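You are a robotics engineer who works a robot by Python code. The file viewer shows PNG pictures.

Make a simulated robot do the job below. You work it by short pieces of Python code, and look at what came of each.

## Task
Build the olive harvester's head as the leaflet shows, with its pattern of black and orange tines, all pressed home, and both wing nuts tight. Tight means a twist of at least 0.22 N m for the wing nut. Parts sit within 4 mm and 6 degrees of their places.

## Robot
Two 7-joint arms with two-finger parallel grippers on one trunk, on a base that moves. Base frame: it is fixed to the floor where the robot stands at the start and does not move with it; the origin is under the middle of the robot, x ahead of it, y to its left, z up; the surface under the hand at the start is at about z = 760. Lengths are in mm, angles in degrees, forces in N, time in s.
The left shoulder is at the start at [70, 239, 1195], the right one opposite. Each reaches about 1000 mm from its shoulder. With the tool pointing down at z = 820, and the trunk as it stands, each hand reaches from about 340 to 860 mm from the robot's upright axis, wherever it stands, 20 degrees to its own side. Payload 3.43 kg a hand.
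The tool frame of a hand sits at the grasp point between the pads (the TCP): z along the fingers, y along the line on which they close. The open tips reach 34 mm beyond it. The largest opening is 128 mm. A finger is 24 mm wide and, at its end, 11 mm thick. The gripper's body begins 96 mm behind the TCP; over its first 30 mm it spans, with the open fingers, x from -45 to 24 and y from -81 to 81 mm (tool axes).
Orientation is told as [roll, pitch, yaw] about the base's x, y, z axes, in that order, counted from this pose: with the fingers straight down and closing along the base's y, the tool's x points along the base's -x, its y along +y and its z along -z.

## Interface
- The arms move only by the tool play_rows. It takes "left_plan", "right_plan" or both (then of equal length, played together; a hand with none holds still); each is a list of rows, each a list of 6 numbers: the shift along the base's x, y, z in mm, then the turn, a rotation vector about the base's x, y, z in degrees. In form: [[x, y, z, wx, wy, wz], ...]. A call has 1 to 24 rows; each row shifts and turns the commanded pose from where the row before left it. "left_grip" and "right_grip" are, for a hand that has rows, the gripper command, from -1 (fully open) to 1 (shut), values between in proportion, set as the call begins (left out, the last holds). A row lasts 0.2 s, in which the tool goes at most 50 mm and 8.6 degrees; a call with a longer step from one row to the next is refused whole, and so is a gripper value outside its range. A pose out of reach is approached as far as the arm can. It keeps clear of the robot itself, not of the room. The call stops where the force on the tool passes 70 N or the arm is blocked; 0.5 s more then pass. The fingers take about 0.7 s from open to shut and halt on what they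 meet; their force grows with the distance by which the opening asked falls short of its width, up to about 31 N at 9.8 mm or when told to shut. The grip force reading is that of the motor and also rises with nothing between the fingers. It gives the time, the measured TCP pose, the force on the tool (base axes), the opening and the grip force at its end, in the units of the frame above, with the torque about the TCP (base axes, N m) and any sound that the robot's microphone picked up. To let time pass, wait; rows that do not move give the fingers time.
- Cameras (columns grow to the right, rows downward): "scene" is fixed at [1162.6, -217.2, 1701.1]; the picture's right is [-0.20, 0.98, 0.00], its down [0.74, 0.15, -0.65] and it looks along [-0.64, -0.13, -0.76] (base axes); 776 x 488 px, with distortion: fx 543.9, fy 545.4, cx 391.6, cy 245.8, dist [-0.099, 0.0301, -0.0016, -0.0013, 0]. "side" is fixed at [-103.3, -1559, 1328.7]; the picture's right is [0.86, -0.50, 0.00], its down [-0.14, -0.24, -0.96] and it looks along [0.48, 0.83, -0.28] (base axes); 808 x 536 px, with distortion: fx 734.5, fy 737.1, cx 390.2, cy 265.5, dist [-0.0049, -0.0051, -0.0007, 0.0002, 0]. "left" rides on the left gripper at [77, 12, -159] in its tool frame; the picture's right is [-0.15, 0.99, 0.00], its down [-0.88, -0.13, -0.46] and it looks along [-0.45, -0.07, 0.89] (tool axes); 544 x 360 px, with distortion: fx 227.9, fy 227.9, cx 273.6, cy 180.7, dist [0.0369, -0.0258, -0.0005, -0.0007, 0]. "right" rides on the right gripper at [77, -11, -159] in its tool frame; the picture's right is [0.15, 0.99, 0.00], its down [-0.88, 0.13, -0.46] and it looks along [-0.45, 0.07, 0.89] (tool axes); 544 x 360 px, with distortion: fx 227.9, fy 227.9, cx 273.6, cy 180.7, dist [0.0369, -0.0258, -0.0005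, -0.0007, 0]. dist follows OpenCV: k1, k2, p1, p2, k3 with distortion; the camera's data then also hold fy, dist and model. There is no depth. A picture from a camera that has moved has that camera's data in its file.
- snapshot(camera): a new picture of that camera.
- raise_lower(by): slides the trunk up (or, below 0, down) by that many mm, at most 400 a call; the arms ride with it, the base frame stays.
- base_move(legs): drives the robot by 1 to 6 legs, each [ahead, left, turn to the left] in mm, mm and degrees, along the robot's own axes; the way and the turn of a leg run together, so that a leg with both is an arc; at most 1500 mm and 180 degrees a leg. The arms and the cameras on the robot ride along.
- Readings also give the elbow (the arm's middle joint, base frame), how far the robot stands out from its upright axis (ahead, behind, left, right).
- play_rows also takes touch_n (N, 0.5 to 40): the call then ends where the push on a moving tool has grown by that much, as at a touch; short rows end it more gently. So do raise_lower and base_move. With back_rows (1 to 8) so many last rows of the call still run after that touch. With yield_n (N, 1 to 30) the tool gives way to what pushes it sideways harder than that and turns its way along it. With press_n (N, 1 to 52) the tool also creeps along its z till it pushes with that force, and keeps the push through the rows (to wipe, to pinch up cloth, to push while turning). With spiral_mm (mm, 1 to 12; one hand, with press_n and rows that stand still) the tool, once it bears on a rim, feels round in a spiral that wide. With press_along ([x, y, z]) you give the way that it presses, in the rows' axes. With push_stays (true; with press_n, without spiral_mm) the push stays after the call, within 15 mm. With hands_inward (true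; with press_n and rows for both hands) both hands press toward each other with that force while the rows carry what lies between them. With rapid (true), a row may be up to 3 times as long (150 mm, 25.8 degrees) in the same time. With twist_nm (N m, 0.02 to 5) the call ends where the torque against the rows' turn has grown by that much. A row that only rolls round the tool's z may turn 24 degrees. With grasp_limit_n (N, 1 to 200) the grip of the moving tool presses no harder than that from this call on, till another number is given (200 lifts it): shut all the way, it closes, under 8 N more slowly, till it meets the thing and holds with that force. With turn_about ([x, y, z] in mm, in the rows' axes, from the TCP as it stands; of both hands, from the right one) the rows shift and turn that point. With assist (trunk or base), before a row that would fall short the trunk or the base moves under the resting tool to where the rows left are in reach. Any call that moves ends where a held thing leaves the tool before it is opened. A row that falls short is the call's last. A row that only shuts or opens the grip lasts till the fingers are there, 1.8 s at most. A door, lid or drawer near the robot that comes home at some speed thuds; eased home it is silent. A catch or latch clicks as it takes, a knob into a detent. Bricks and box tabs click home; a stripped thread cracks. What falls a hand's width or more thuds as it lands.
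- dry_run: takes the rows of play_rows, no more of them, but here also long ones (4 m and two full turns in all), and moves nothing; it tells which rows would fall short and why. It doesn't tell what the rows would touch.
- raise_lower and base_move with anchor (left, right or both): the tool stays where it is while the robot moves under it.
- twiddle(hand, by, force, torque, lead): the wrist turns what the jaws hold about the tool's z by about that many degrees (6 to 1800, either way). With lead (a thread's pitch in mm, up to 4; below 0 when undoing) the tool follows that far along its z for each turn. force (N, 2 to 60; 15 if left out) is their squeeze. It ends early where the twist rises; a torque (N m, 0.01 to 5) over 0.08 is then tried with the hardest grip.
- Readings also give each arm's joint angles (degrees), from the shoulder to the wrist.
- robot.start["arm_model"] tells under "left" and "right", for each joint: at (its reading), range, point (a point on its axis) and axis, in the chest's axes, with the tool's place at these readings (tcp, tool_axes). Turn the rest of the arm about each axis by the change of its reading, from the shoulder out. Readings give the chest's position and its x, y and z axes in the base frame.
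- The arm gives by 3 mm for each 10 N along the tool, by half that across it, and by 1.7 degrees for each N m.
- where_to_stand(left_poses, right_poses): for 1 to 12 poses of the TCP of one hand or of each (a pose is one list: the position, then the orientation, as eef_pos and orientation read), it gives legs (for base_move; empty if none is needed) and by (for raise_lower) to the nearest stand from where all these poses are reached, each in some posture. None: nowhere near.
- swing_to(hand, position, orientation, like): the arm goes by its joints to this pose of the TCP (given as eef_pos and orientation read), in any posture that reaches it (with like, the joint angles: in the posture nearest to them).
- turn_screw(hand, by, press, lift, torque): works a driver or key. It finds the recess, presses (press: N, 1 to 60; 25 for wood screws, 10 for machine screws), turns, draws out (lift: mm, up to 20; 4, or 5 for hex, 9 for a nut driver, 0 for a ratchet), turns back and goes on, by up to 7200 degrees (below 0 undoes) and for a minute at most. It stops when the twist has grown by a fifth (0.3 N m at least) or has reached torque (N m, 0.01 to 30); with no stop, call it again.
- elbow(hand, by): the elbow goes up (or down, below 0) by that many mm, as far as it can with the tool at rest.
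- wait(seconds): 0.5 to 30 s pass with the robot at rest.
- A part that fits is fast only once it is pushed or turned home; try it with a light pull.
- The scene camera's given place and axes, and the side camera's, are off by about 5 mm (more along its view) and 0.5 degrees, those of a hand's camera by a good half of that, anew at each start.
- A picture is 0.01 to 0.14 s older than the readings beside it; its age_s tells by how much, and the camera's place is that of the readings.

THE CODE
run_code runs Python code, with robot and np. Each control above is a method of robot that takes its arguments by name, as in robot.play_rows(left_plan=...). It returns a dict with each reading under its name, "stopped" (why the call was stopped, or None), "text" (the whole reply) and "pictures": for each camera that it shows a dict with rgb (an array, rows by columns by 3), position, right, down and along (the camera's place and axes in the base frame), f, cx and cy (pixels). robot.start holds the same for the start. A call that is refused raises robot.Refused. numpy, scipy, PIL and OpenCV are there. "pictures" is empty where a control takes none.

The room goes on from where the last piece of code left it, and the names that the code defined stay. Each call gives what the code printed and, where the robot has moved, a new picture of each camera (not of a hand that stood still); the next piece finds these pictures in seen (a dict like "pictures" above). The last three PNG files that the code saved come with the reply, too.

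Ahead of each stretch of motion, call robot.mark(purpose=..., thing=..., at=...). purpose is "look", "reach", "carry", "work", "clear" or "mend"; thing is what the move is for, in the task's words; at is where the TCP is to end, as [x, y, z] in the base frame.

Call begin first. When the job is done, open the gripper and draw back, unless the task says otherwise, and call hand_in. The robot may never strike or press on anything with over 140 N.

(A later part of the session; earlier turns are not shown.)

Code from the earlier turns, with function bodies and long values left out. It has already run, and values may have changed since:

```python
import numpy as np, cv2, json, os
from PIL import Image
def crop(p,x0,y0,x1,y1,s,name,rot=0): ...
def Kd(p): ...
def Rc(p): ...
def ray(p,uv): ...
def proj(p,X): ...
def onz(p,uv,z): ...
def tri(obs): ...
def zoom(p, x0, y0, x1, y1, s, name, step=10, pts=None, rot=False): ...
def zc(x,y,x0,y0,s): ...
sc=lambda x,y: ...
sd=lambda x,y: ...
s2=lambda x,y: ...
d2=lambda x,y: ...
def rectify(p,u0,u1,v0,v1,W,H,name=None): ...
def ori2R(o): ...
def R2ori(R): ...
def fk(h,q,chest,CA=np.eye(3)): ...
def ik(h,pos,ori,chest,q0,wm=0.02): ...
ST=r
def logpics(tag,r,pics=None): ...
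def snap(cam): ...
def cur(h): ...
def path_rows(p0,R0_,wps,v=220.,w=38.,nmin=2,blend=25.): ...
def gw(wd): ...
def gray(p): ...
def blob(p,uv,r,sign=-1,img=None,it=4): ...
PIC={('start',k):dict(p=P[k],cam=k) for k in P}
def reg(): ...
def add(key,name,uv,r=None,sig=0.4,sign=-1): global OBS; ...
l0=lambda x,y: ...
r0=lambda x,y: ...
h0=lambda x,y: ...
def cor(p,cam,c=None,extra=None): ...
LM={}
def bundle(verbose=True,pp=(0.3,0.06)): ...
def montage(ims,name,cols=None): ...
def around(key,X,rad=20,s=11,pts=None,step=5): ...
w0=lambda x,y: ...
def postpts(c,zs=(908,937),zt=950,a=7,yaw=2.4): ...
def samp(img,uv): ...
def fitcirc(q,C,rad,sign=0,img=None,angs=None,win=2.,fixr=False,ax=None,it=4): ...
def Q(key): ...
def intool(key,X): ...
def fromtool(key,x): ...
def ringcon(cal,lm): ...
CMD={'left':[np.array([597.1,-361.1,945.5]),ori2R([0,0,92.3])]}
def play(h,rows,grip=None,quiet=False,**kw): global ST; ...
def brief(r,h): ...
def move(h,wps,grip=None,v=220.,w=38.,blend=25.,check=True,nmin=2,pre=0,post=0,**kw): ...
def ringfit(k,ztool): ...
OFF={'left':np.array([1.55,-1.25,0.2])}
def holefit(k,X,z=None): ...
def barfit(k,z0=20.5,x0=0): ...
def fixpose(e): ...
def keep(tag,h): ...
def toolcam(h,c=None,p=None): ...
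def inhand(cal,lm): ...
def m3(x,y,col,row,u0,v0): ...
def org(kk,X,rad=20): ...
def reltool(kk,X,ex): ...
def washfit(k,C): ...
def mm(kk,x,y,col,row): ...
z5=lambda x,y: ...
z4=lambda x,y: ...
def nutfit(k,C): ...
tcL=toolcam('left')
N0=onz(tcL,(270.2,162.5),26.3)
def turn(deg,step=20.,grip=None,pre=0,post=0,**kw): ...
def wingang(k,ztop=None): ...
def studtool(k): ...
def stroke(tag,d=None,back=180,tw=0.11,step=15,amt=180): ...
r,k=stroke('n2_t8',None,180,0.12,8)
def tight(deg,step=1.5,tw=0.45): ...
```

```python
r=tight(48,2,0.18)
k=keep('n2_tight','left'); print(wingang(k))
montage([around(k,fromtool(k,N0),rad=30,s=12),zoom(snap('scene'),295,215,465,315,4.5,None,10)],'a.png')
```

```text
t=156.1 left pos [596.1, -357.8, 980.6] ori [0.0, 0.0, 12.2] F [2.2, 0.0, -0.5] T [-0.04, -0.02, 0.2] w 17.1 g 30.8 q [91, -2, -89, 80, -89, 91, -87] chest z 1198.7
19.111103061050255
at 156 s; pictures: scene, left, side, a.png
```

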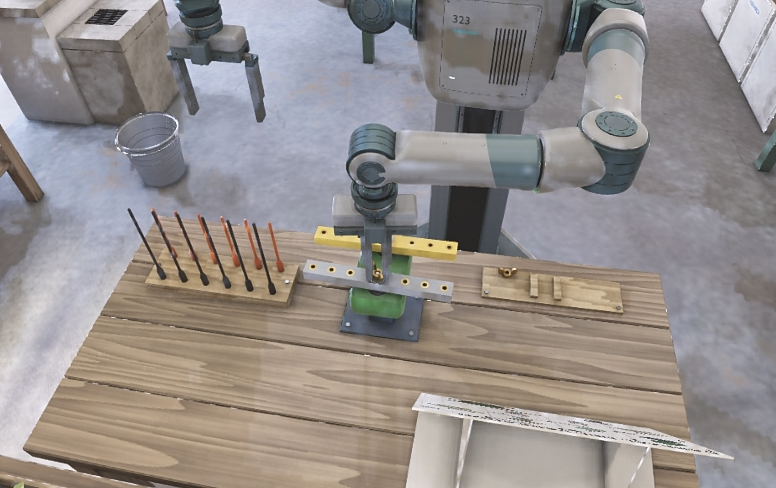

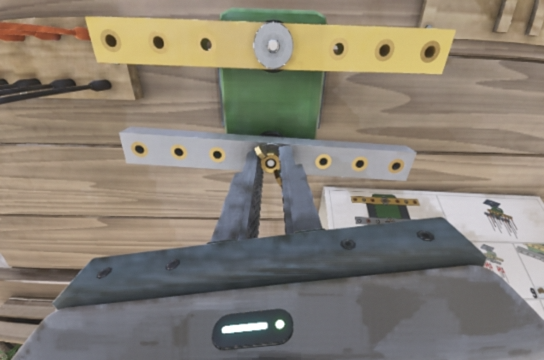

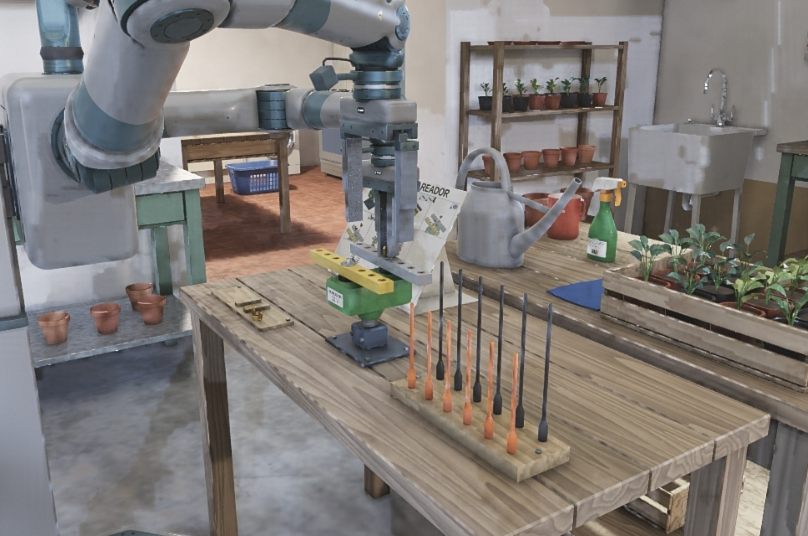

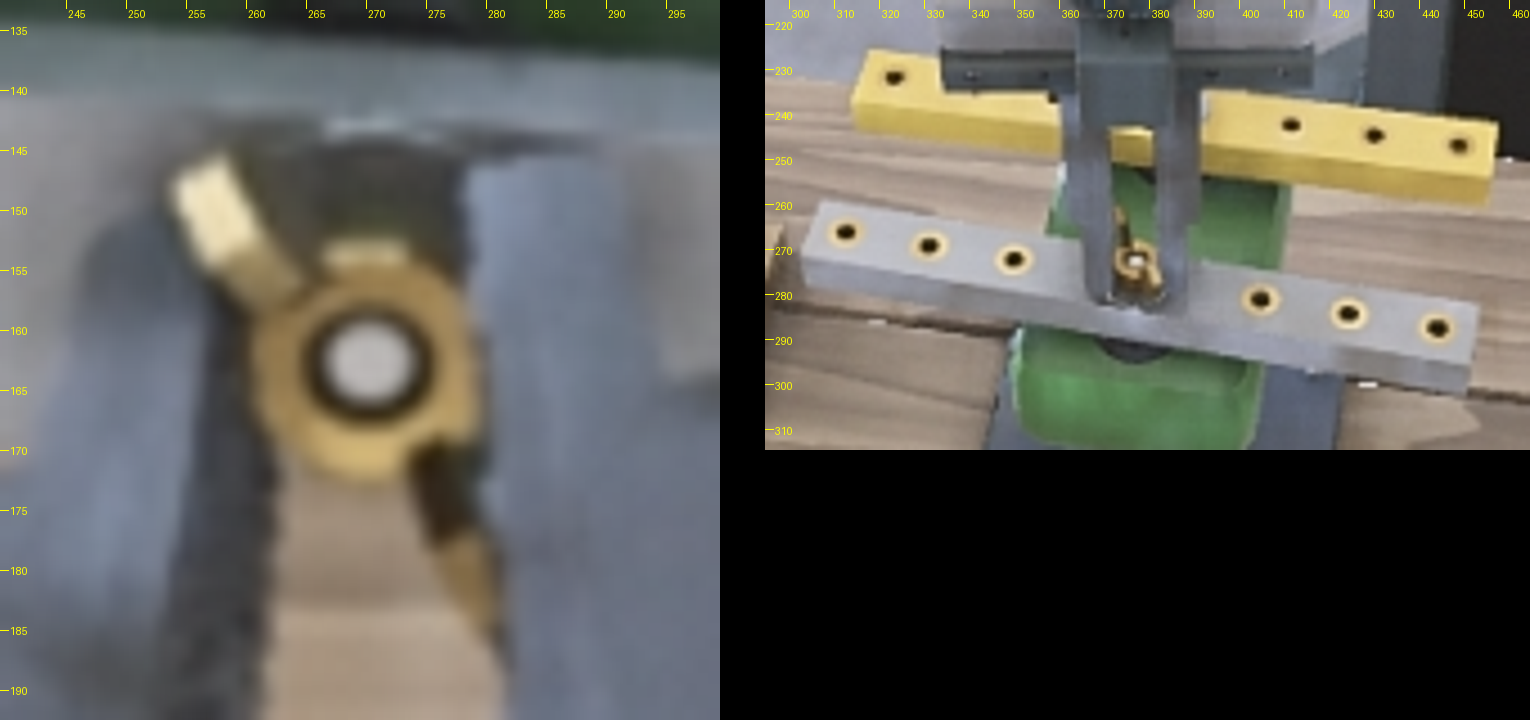

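```python
def barholes(k,c,yaw=2.3,z=939.4,ds=(-120,-85,-50,50,85,120),show=True):
    out=[];dd=[]
    u=np.array([-np.sin(np.radians(yaw)),np.cos(np.radians(yaw)),0])
    for d in ds:
        X=np.array([c[0],c[1],z])+d*u; uv=proj(Q(k),X)
        if not(8<uv[0]<536 and 8<uv[1]<225): continue
        C,rad,rms=holefit(k,X)
        if 3.2<rad<4.6 and rms<0.3: out.append(C); dd.append(d)
    out=np.array(out); dd=np.array(dd,float)
    A=np.c_[np.ones(len(dd)),dd]; s=np.linalg.lstsq(A,out[:,:2],rcond=None)[0]
    if show: print(k,'n',len(dd),'centre',s[0],'yaw %.2f scale %.4f'%(np.degrees(np.arctan2(-s[1,0],s[1,1])),np.linalg.norm(s[1])),'res',np.abs(A@s-out[:,:2]).max().round(2))
    return s,out,dd
for t in['w2_rel','n2_t1','n2_t7','n2_tight']:
    barholes((t,'left'),LM['qf'],1.3); barholes((t,'left'),LM['qn'],2.3)
r=tight(72,3,0.13)
k=keep('n2_tight2','left'); print(wingang(k)); barholes(k,LM['qf'],0.3);
```

```text
('w2_rel', 'left') n 6 centre [ 596.18 -358.26] yaw 2.31 scale 1.0022 res 0.03
('w2_rel', 'left') n 6 centre [ 506.09 -362.01] yaw 2.19 scale 1.0018 res 0.03
('n2_t1', 'left') n 4 centre [ 602.49 -356.51] yaw 5.92 scale 0.9852 res 2.86
('n2_t1', 'left') n 4 centre [ 505.8 -362.1] yaw 1.73 scale 1.0077 res 0.04
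('n2_t7', 'left') n 4 centre [ 595.09 -354.31] yaw 1.70 scale 0.9543 res 2.04
('n2_t7', 'left') n 4 centre [ 505.42 -362.33] yaw 1.90 scale 1.0056 res 0.08
('n2_tight', 'left') n 6 centre [ 596.34 -357.67] yaw -0.35 scale 1.0082 res 0.11
('n2_tight', 'left') n 6 centre [ 505.98 -361.57] yaw 2.11 scale 1.0085 res 0.06
t=162.7 left pos [595.9, -357.7, 980.5] ori [-0.1, 0.1, -33.8] F [0.4, 0.0, 0.4] T [0.02, -0.04, 0.01] w 17.2 g 31.4 q [91, -2, -89, 79, -89, 91, -133] chest z 1198.7 STOPPED: stopped in row 17 (left hand): the torque grew by the amount asked; the commanded pose is now the measured one
21.41374071488285
('n2_tight2', 'left') n 4 centre [ 596.29 -358.84] yaw 0.18 scale 1.0083 res 0.02
at 163 s; pictures: scene, left, side
```

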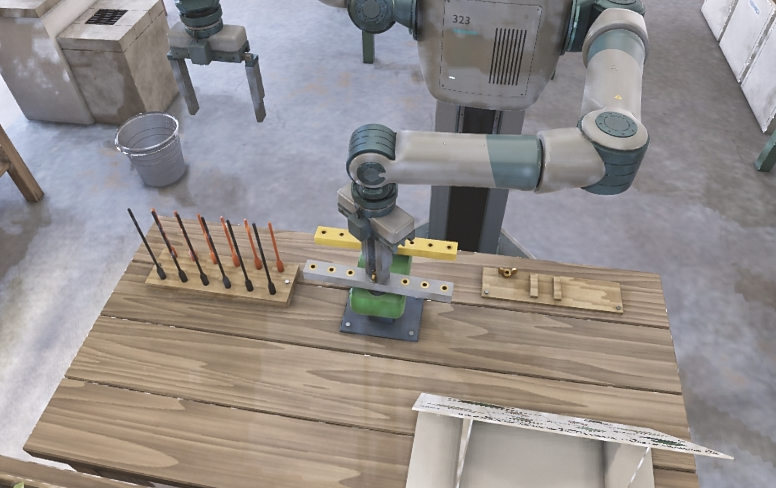

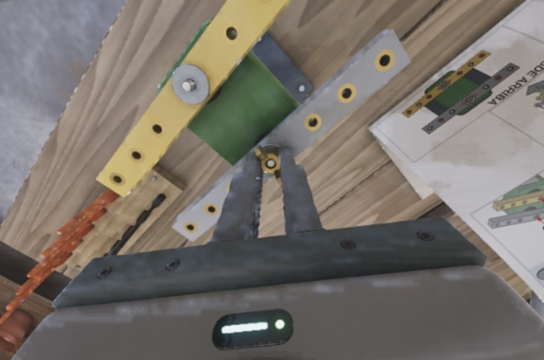

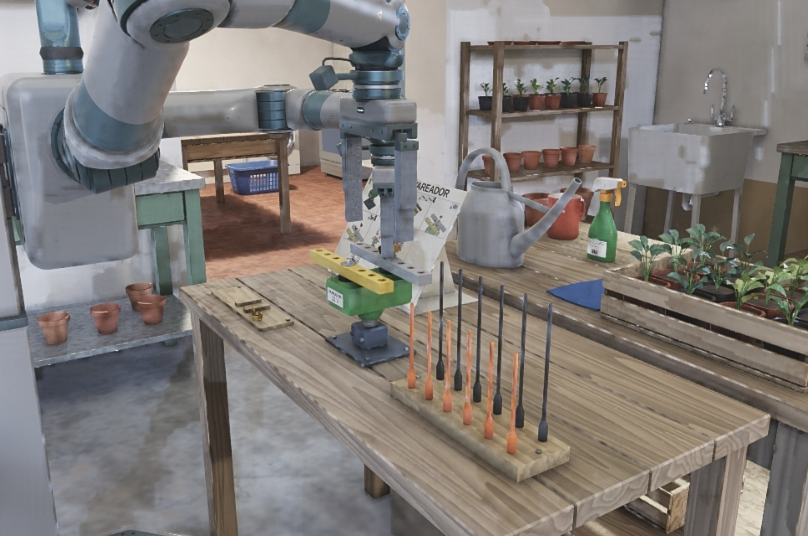

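```python
CMD['left']=[np.array([595.95,-357.75,980.6]),ori2R([0,0,-33.8])]
r=turn(-7,1.75,post=3)
print(r['text'])
k=keep('n2_tight3','left'); print(wingang(k))
```

```text
t=164.1 left pos [596.0, -357.8, 980.5] ori [-0.2, 0.2, -40.1] F [-0.1, 0.1, 0.3] T [0.01, 0.0, 0.24] w 17.4 g 31.2 q [91, -2, -89, 79, -89, 91, -139] chest z 1198.7 {'left_mean force': [-0.08, -0.12, 0.23]}
clock: 164.1
left_eef_pos: [596.0, -357.8, 980.5]
left_orientation: [-0.2, 0.2, -40.1]
left_contact_force: [-0.1, 0.1, 0.3]
left_mean force: [-0.08, -0.12, 0.23]
left_torque: [0.01, 0.0, 0.24]
left_gripper_width: 17.4
left_grasp_force: 31.2
left_joint angles: [91.1, -1.9, -88.8, 79.1, -89.0, 91.3, -139.4]
left_elbow: [504.2, -27.1, 1209.5]
right_eef_pos: [382.0, -698.8, 1123.6]
right_orientation: [0.1, 0.1, 0.3]
right_contact_force: [0.0, -0.4, 0.3]
right_mean force: [0.16, 0.12, -0.17]
right_torque: [-0.02, -0.04, 0.05]
right_gripper_width: 128.1
right_grasp_force: 0.1
right_joint angles: [11.6, 117.1, -3.0, 126.5, 117.0, -81.9, 31.0]
right_elbow: [77.9, -847.3, 1394.0]
left joints allow a turn about the tool's z of: [30.0, -310.0]
trunk travel left (down, up): [-680.0, 260.0]
robot x, y, heading: [13.4, -228.9, 0.2]
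stands out: [645.0, 299.0, 299.0, 712.0]
chest position: [15.2, -226.6, 1198.7]
chest axes: [[1.0, 0.0056, -0.0033], [-0.0056, 1.0, 0.0023], [0.0033, -0.0023, 1.0]]
22.36112536688844
at 164 s; pictures: scene, left, side
```

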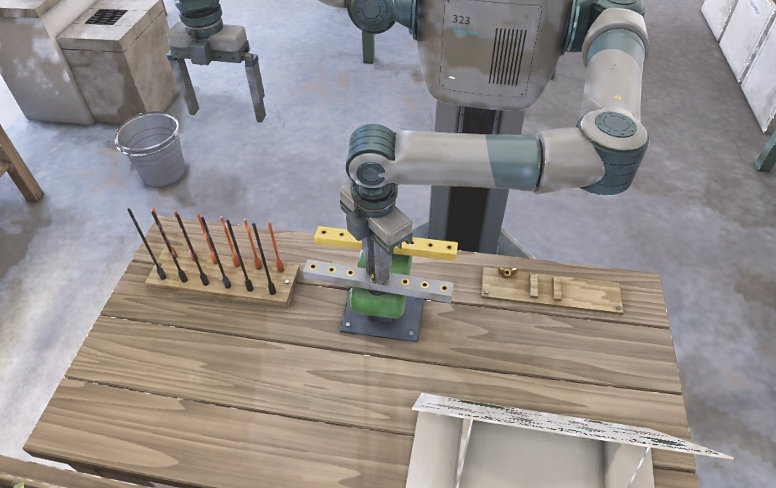

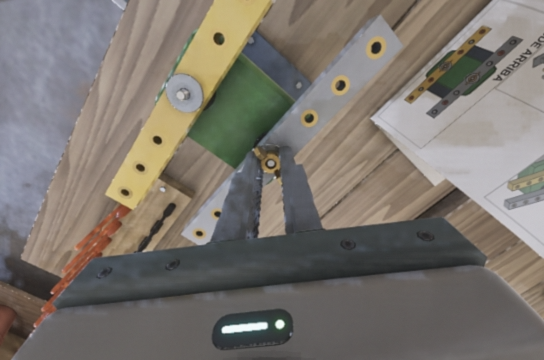

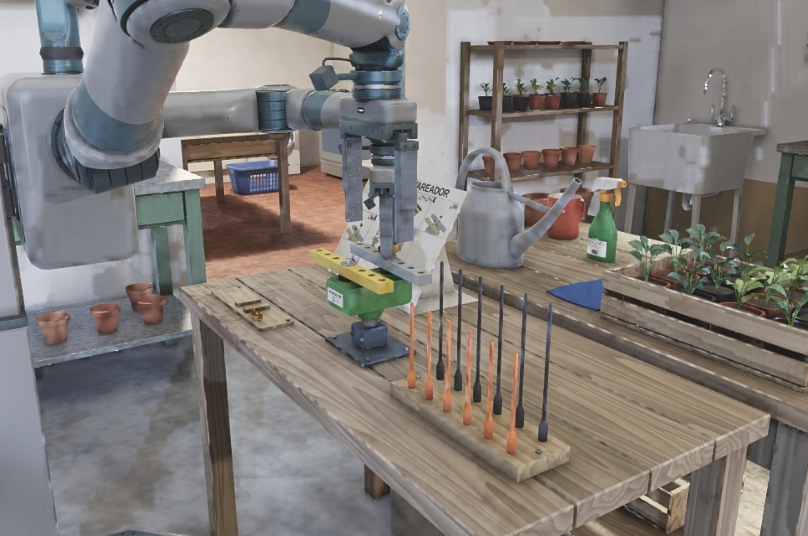

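```python
rows=[[0.]*6]+[[0,0,0,0,0,22.5]]*8
play('left',rows,grip=gw(54))
k2=keep('n2_t9o','left'); print(studtool(k2)[0],wingang(k2))
play('left',[[0]*6],grip=1,quiet=True); print(ST['left_gripper_width'],ST['left_contact_force'],ST['left_torque'])
r=turn(-60,4,post=2,twist_nm=0.45)
k=keep('n2_tight4','left'); print(wingang(k))
print([robot.wait(seconds=0.5)['left_torque'][2] for i in range(2)])
```

```text
t=166.8 left pos [596.0, -357.1, 980.4] ori [-0.3, -0.1, 139.5] F [0.4, -0.1, 0.4] T [0.02, 0.01, -0.02] w 54.0 g 0.2 q [92, -2, -90, 79, -88, 90, 40] chest z 1198.7
    cmd [ 595.95 -357.75  980.6 ] [  0.    0.  139.2]  read-cmd [ 0.05  0.65 -0.2 ]
[-1.34  0.14 29.84] 28.34485810262693
17.3 [0.9, -1.2, 0.0] [-0.1, 0.07, 0.12]
t=170.5 left pos [595.9, -357.3, 980.4] ori [-0.1, -0.3, 116.1] F [0.4, 0.2, 0.3] T [-0.03, 0.03, 0.19] w 17.5 g 31.1 q [92, -2, -90, 79, -88, 90, 17] chest z 1198.7 STOPPED: stopped in row 8 (left hand): the torque grew by the amount asked; the commanded pose is now the measured one
27.787771828064322
[0.16, 0.18]
at 172 s; pictures: scene, left, side
```

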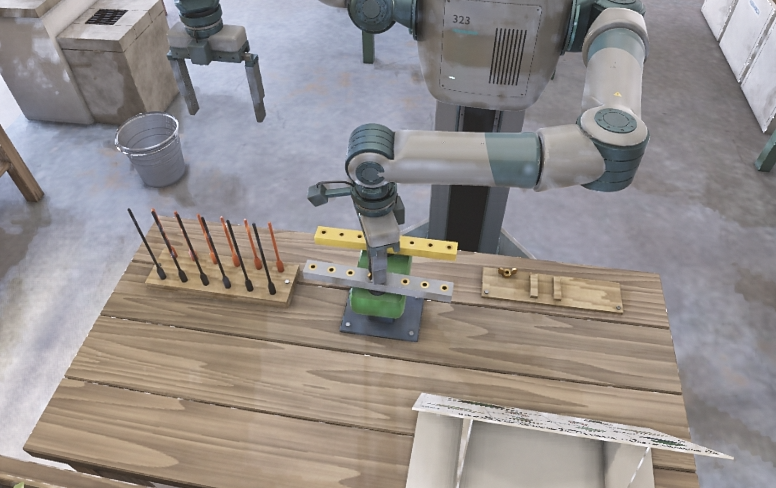

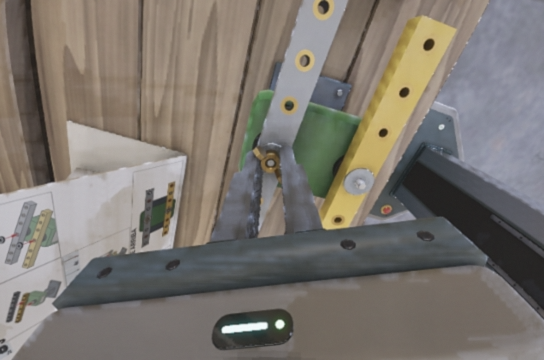

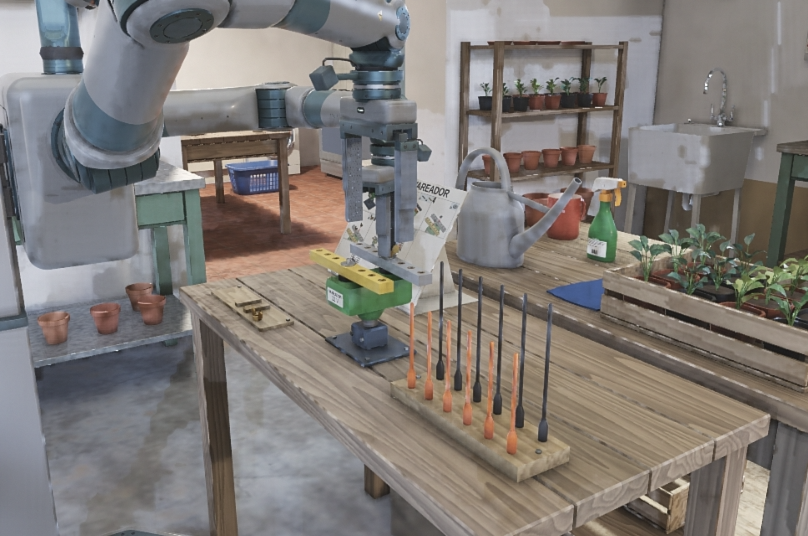

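```python
CMD['left']=[np.array([595.9,-357.4,980.4]),ori2R([0,0,116.1])]
r=turn(-3,0.75,post=2,twist_nm=0.28)
k=keep('n2_tight5','left'); print(wingang(k))
```

```text
t=172.6 left pos [595.9, -357.3, 980.4] ori [0.1, -0.3, 116.6] F [0.2, 1.9, -0.9] T [0.04, -0.02, 0.11] w 17.4 g 30.8 q [92, -2, -90, 79, -88, 91, 17] chest z 1198.7 STOPPED: stopped in row 3 (left hand): the torque grew by the amount asked; the commanded pose is now the measured one
26.092583212353663
at 173 s; pictures: scene, side
```

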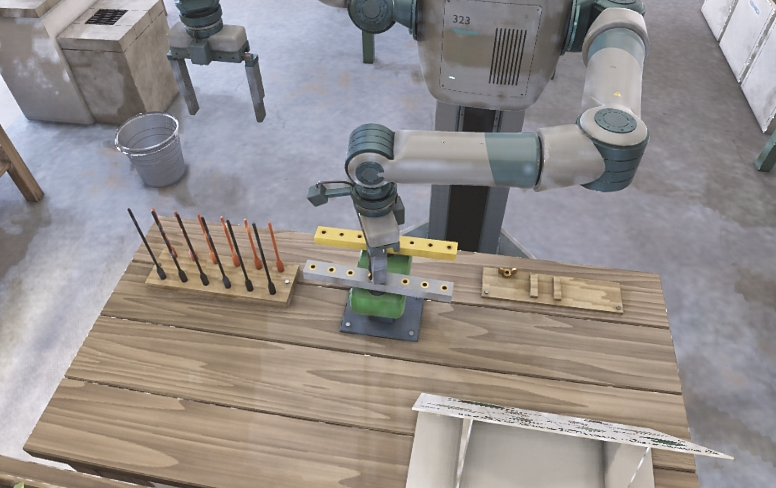

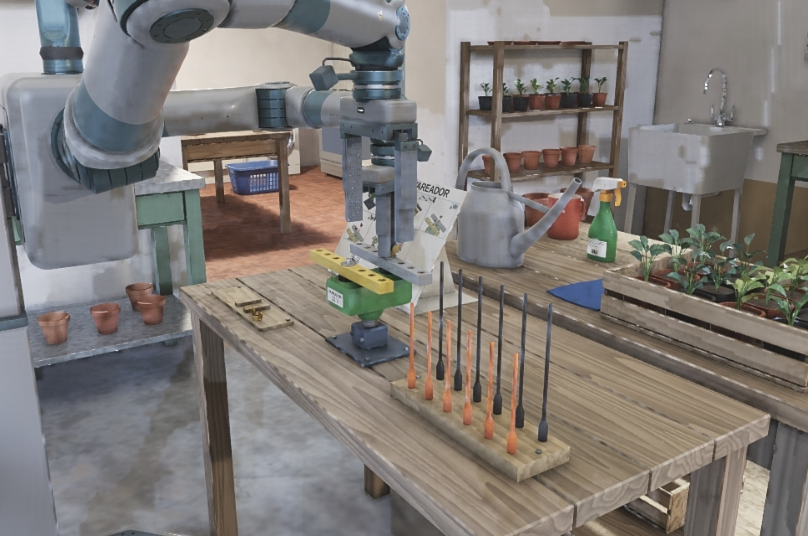

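```python
OFF['left']=np.zeros(3)
CMD['left']=[np.array([595.9,-357.4,980.4]),ori2R([0.1,-0.3,116.6])]
robot.mark(purpose='clear',thing='first wing nut',at=[596,-357,1008])
play('left',[[0]*6],grip=gw(52))
g=LM['qf']+105*np.array([-np.sin(np.radians(2.3)),np.cos(np.radians(2.3)),0])
robot.mark(purpose='mend',thing='grey bar (turned in its play by the tightening)',at=[g[0],g[1],961])
r=move('left',[([595.9,-357.4,1008],[0,0,116]),([g[0],g[1],1008],[0,0,92.3]),([g[0],g[1],961],[0,0,92.3])],v=160,blend=14)
k=keep('gsq_open','left'); barholes(k,LM['qf'],0.3,ds=(-85,-50,50,85,120)); print(intool(k,LM['qf']))
```

```text
t=173.2 left pos [595.2, -358.9, 980.0] ori [0.0, -0.5, 116.6] F [-0.1, 1.0, 0.0] T [0.01, -0.01, -0.01] w 52.2 g 0.0 q [92, -2, -90, 79, -88, 91, 17] chest z 1198.7 {'left_mean force': [0.12, 0.24, -0.14]}
    cmd [ 595.9 -357.4  980.4] [  0.1  -0.3 116.6]  read-cmd [-0.7 -1.5 -0.4]
t=175.1 left pos [593.1, -254.2, 959.3] ori [0.0, 0.1, 92.4] F [0.6, -1.0, 0.9] T [0.01, 0.01, -0.01] w 52.2 g 0.0 q [90, 12, -90, 94, -90, 90, -6] chest z 1200.2
    cmd [ 591.13 -253.23  961.  ] [ 0.   0.  92.3]  read-cmd [ 1.97 -0.97 -1.7 ]
('gsq_open', 'left') n 3 centre [ 596.03 -357.95] yaw -0.01 scale 0.9983 res 0.05
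[104.04   1.16  23.44]
at 175 s; pictures: scene, left, side
```

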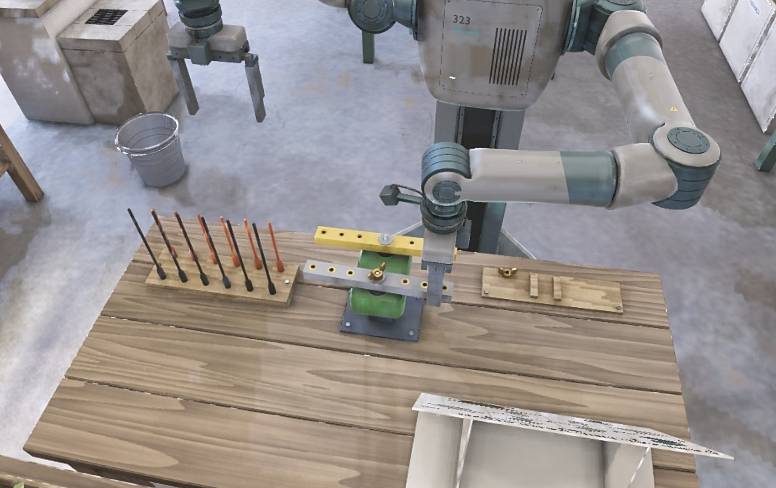

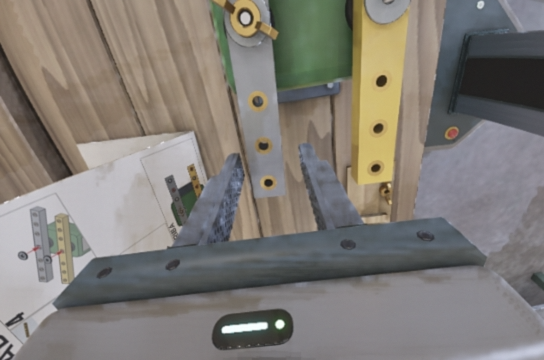

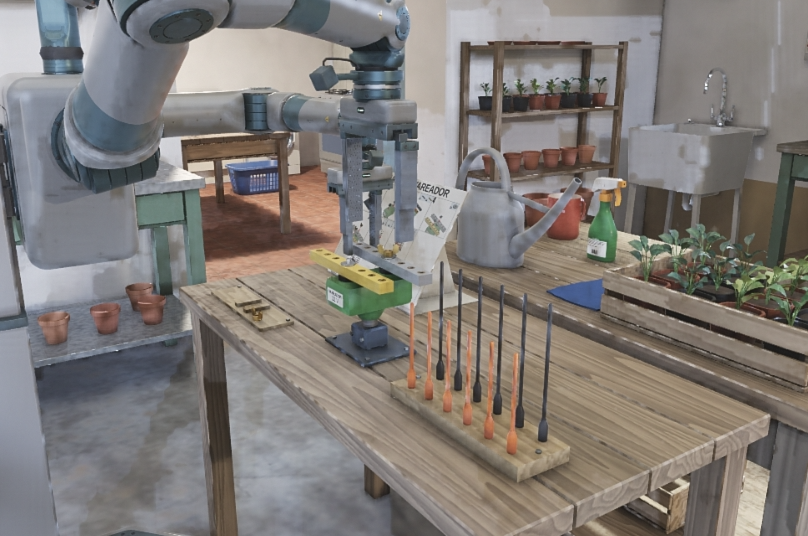

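```python
r=play('left',[[-0.8,0,0,0,0,0]]+[[0]*6]*4,grip=1)
k=keep('gsq_shut','left'); barholes(k,LM['qf'],1.3,ds=(50,85,120)); barholes(k,LM['qn'],2.3,ds=(50,85,120));
```

```text
t=176.4 left pos [592.8, -254.3, 959.0] ori [-0.1, 0.1, 92.7] F [3.1, 1.1, -0.2] T [0.05, -0.08, 0.24] w 30.0 g 30.9 q [90, 12, -90, 94, -90, 90, -6] chest z 1200.3 {'left_mean force': [2.29, 1.36, 0.22]}
    cmd [ 590.33 -253.23  961.  ] [ 0.   0.  92.3]  read-cmd [ 2.47 -1.07 -2.  ]
('gsq_shut', 'left') n 3 centre [ 595.65 -358.23] yaw 2.22 scale 1.0012 res 0.08
('gsq_shut', 'left') n 3 centre [ 505.74 -362.19] yaw 2.16 scale 0.9999 res 0.0
at 176 s; pictures: scene, left, side
```

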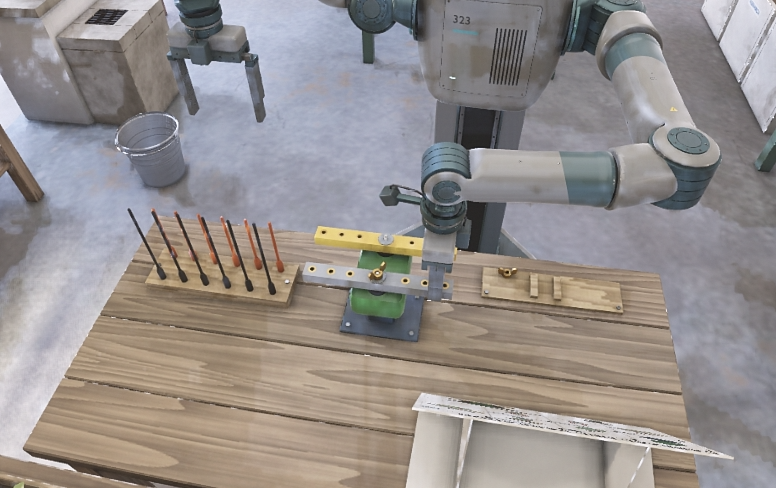

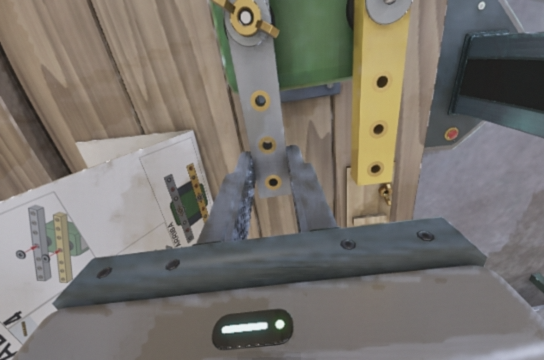

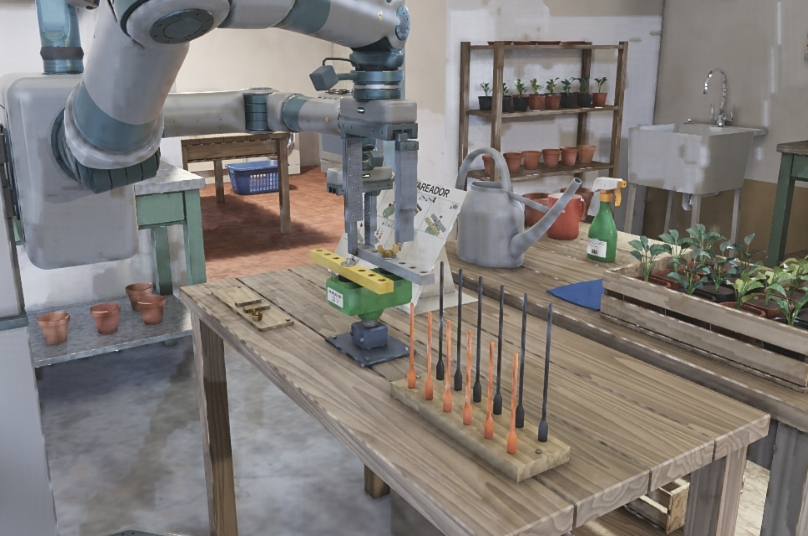

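```python
OFF['left']=np.array([-1.6,1.0,1.6])
ims=[around((t,'left'),[*LM['qf'][:2],955],rad=34,s=8) for t in('gsq_open','gsq_shut')]
robot.mark(purpose='clear',thing='grey bar',at=[591,-253,1000])
play('left',[[0]*6],grip=gw(46))
robot.mark(purpose='reach',thing='second wing nut',at=[405.5,-115,803])
g=np.array([405.5,-114.8,0])+OFF['left']
r=move('left',[([590.3,-253.2,1002],None),([500,-160,995],None),([g[0],g[1],900],None),([g[0],g[1],834],[0,0,77])],blend=18)
k=keep('n1_hover','left')
Ci,Co=nutfit(k,[405.5,-114.8,777.5])
montage(ims+[around(k,Ci,rad=34,s=8,pts=[Ci])],'a.png')
```

```text
t=177.0 left pos [590.5, -254.5, 959.2] ori [-0.2, -0.1, 92.2] F [0.1, -0.9, 0.5] T [-0.03, 0.01, -0.01] w 45.7 g 0.1 q [90, 12, -90, 94, -90, 90, -6] chest z 1199.4 {'left_mean force': [0.78, 0.61, -0.91]}
    cmd [ 590.33 -253.23  961.  ] [ 0.   0.  92.3]  read-cmd [ 0.17 -1.27 -1.8 ]
t=179.7 left pos [403.3, -112.5, 834.4] ori [0.0, 0.0, 77.2] F [-0.2, 1.1, 0.3] T [-0.01, 0.03, 0.0] w 45.7 g 0.1 q [76, 33, -100, 134, -110, 86, 0] chest z 1200.1
    cmd [ 403.9 -113.8  834. ] [ 0.  0. 77.]  read-cmd [-0.6  1.3  0.4]
nut: hole [ 1.45 -1.55 56.06] 4.64 0.21 hub [ 2.   -1.23 56.06] 9.16 0.22
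at 180 s; pictures: scene, left, side, a.png
```

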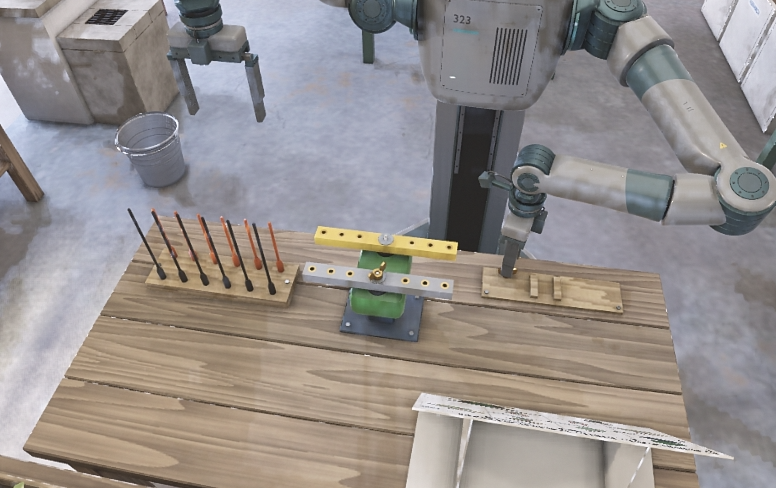

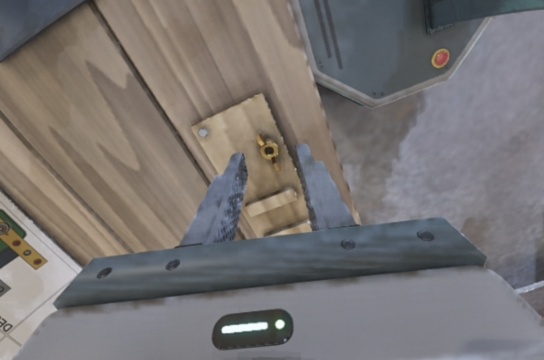

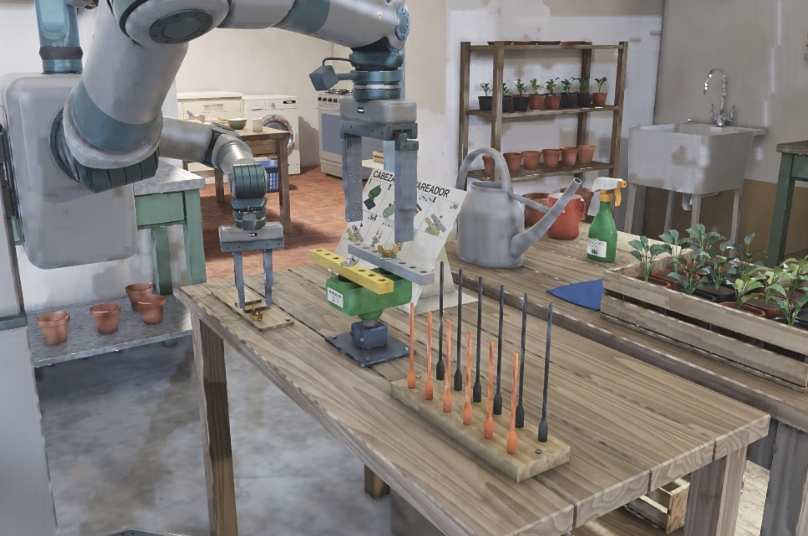

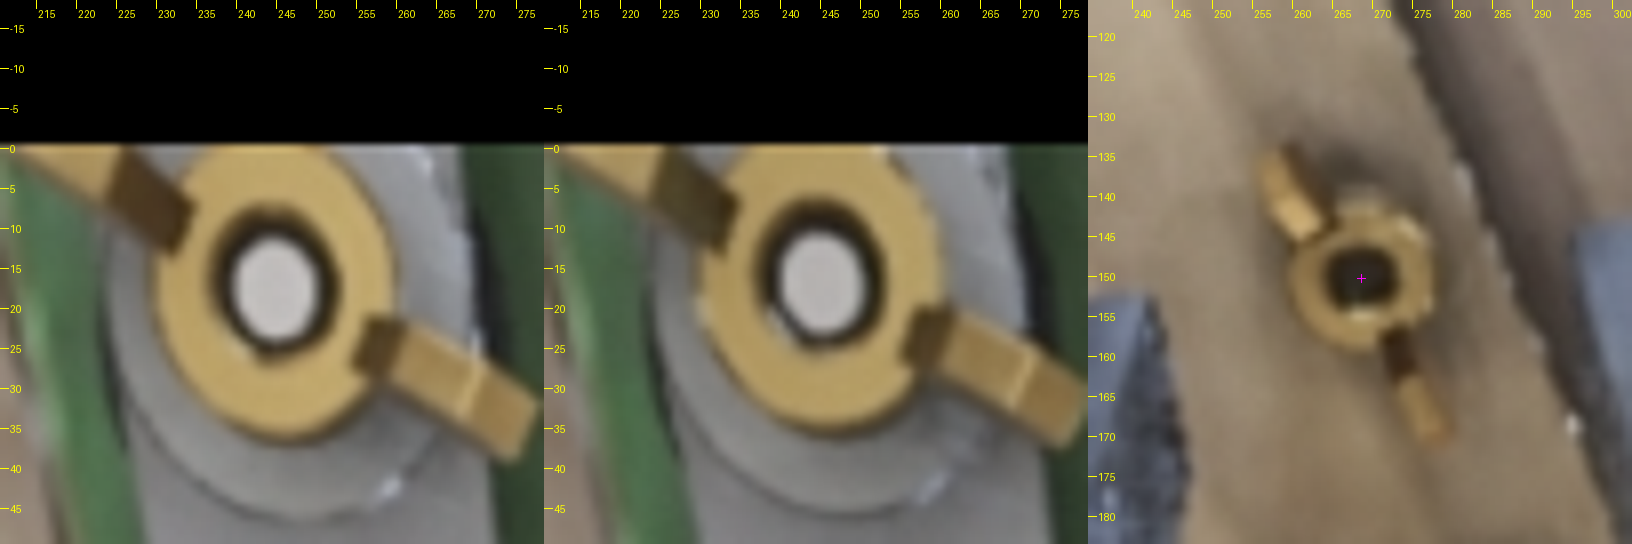

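```python
def topview(k,c,z,half=30,s=10):
    xs=np.arange(-half*s,half*s)/s
    Y,X=np.meshgrid(-xs+c[1],-xs+c[0])
    uv=proj(Q(k),np.c_[X.ravel(),Y.ravel(),np.full(X.size,z)]).reshape(X.shape+(2,))
    return cv2.remap(PIC[k]['p']['rgb'],uv[...,0].astype(np.float32),uv[...,1].astype(np.float32),cv2.INTER_CUBIC)
ims=[]
for t in('gsq_open','gsq_shut'):
    kk=(t,'left'); q=Q(kk); C,rad,_=fitcirc(q,[*LM['qf'][:2],950],3.2,-1,img=q['rgb'][...,2].astype(float)); print(C,rad)
    tv=topview(kk,C,960); ims.append(Image.fromarray(tv))
    br=(tv[...,0].astype(float)-tv[...,2])/(tv[...,0]+20.)
    for rr in(130,150,170,190):
        th=np.radians(np.arange(0,360,.25)); v=samp(br,np.c_[300+rr*np.cos(th),300+rr*np.sin(th)]); m=(v>0.3)&(np.sin(th)<0)
        print(t,rr,np.degrees(th[m]).mean().round(2) if m.any() else None,m.sum()/4)
montage(ims,'a.png')
```

```text
[ 596.08 -357.98  950.  ] 3.1092751589040613
gsq_open 130 301.12 15.0
gsq_open 150 299.38 8.5
gsq_open 170 298.12 3.5
gsq_open 190 None 0.0
[ 595.72 -358.3   950.  ] 3.1033860158215405
gsq_shut 130 298.88 14.5
gsq_shut 150 297.25 8.75
gsq_shut 170 296.12 4.0
gsq_shut 190 None 0.0
at 180 s; pictures: a.png
```

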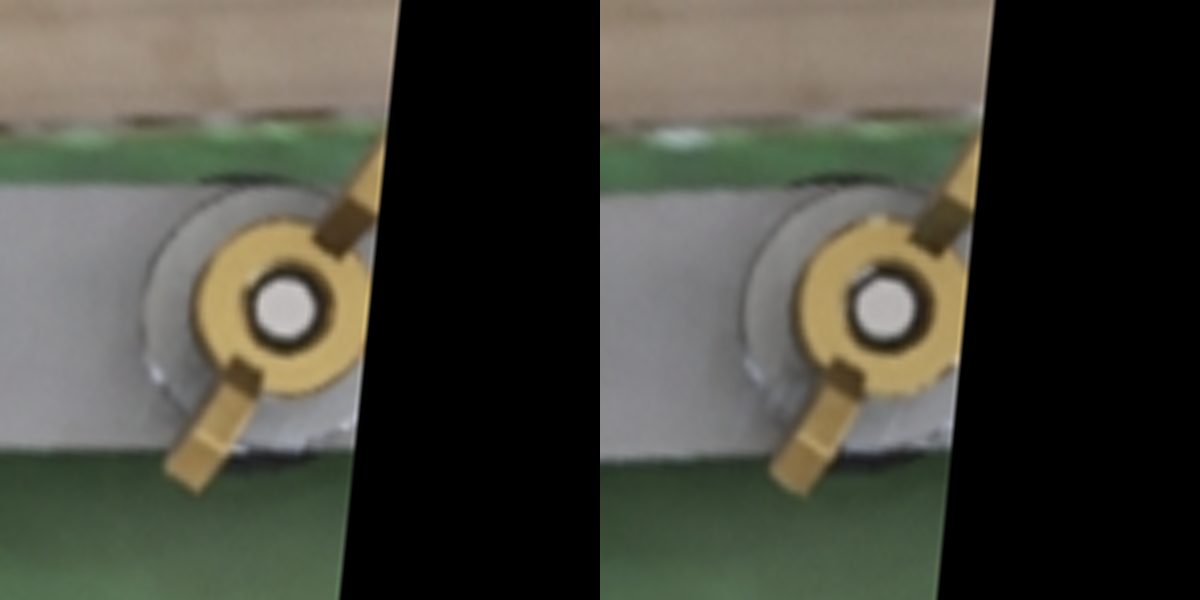

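```python
c=CMD['left'][0]; tgt=c+CMD['left'][1]@np.array([2.0,-1.4,0]); tgt[2]=804.3
move('left',[(tgt,None)],v=70,grip=gw(32))
play('left',[[0]*6],grip=1)
k=keep('n1_held','left')
montage([around(k,fromtool(k,[0,0,26.3]),rad=30,s=12,pts=[fromtool(k,[0,0,PIC[k]['pos'][2]-777.5])])],'a.png')
```

```text
t=181.0 left pos [405.9, -116.9, 803.8] ori [0.1, 0.0, 77.2] F [-0.1, 0.7, 0.0] T [0.0, 0.03, -0.01] w 31.9 g 0.0 q [74, 32, -102, 131, -114, 84, -1] chest z 1200.3
    cmd [ 404.81 -116.06  804.3 ] [ 0.  0. 77.]  read-cmd [ 1.09 -0.84 -0.5 ]
t=181.6 left pos [405.4, -116.9, 803.8] ori [0.1, 0.0, 77.1] F [0.2, 0.3, 0.6] T [0.0, -0.04, 0.02] w 16.5 g 30.7 q [74, 32, -102, 131, -114, 84, -1] chest z 1200.3 {'left_mean force': [-0.04, -0.12, 0.16]}
    cmd [ 404.81 -116.06  804.3 ] [ 0.  0. 77.]  read-cmd [ 0.59 -0.84 -0.5 ]
at 182 s; pictures: scene, left, side, a.png
```

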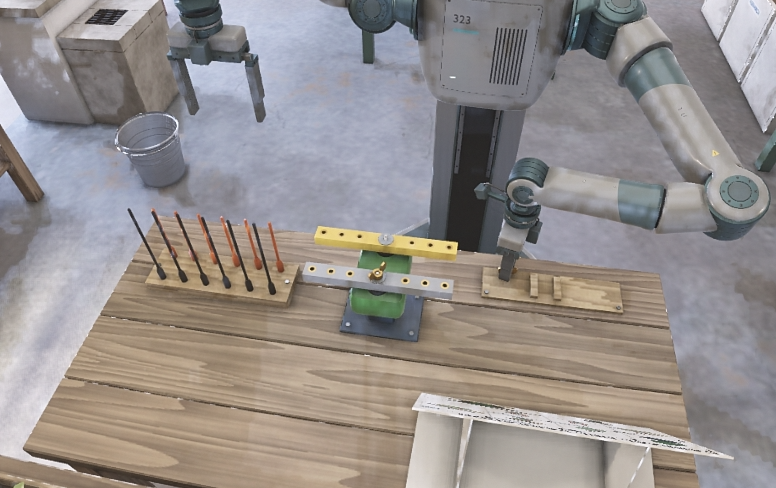

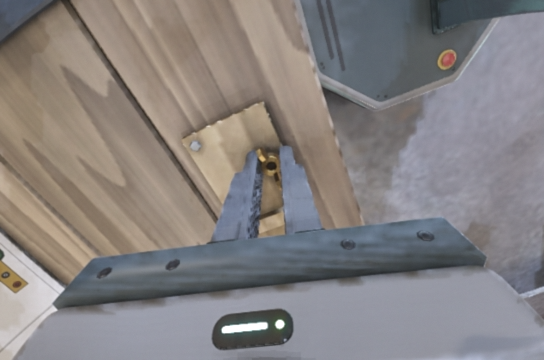

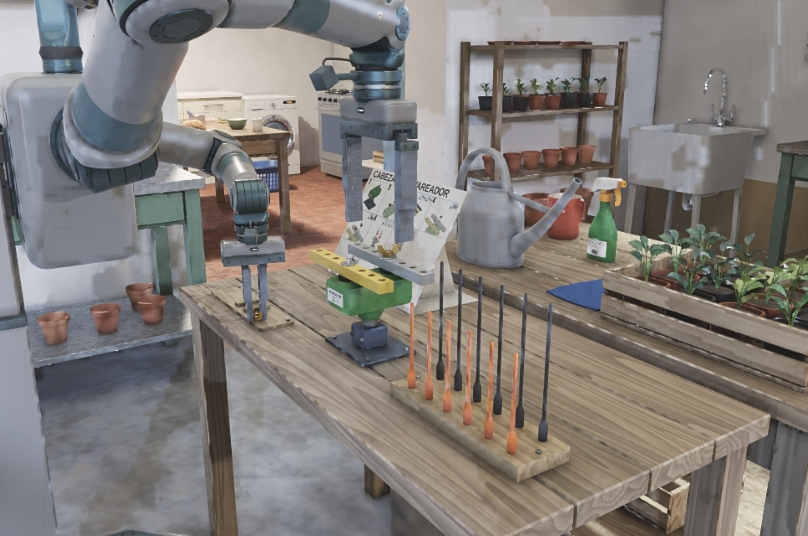

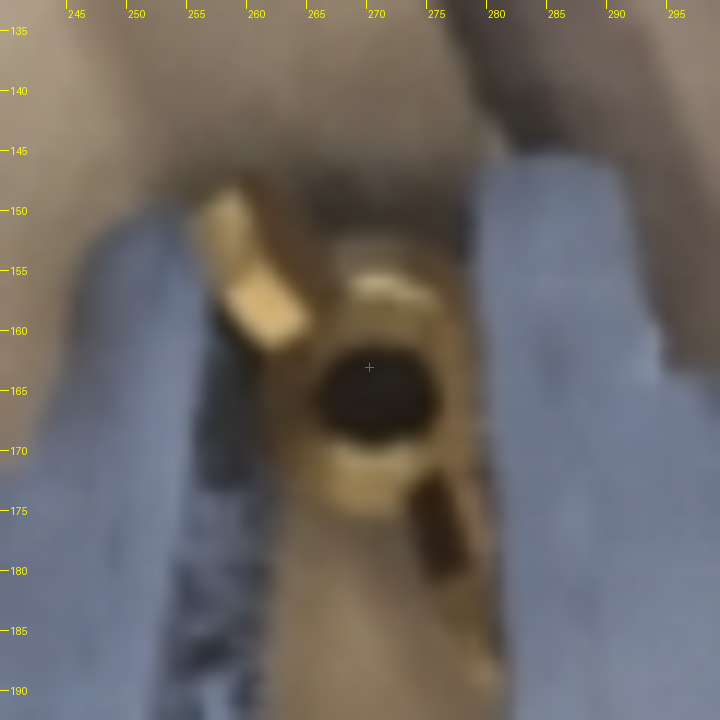

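```python
N0=onz(tcL,(270.9,166.0),26.0); print(N0)
OFF['left']=np.array([-0.7,0.6,1.0])
robot.mark(purpose='carry',thing='second wing nut',at=[505.5,-362,982])
c=CMD['left'][0]; t=(LM['qn']+OFF['left'])[:2]-(ori2R([0,0,235])@np.r_[N0[0],0,0])[:2]
rows=path_rows(c,CMD['left'][1],[(c+[0,0,40],[0,0,86]),([425,-175,1006],[0,0,160]),([t[0],t[1],1006],[0,0,230]),([t[0],t[1],990.5],[0,0,235])],w=42,blend=15)
print(len(rows),robot.dry_run(left_plan=rows)['text'])
r=play('left',rows)
k=keep('n1_over','left')
montage([around(k,fromtool(k,N0),rad=30,s=12,pts=[fromtool(k,N0),LM['tn']]),zoom(snap('side'),325,238,375,288,14.4,None,5)],'a.png')
barholes(k,LM['qn'],2.2,ds=(50,85,120)); print(intool(k,LM['tn']))
```

```text
[-2.84  0.15 26.  ]
21 every row is in reach
t=186.4 left pos [504.1, -359.0, 990.5] ori [0.0, 0.1, -125.3] F [-0.5, 0.1, -0.9] T [-0.03, -0.01, 0.0] w 16.5 g 30.9 q [91, -1, -86, 96, -89, 94, 151] chest z 1199.0
    cmd [ 506.38 -358.96  990.5 ] [   0.    0. -125.]  read-cmd [-2.28 -0.04  0.  ]
('n1_over', 'left') n 3 centre [ 506.63 -362.47] yaw 2.30 scale 0.9977 res 0.02
[-2.63  1.57 40.15]
at 186 s; pictures: scene, left, side, a.png
```

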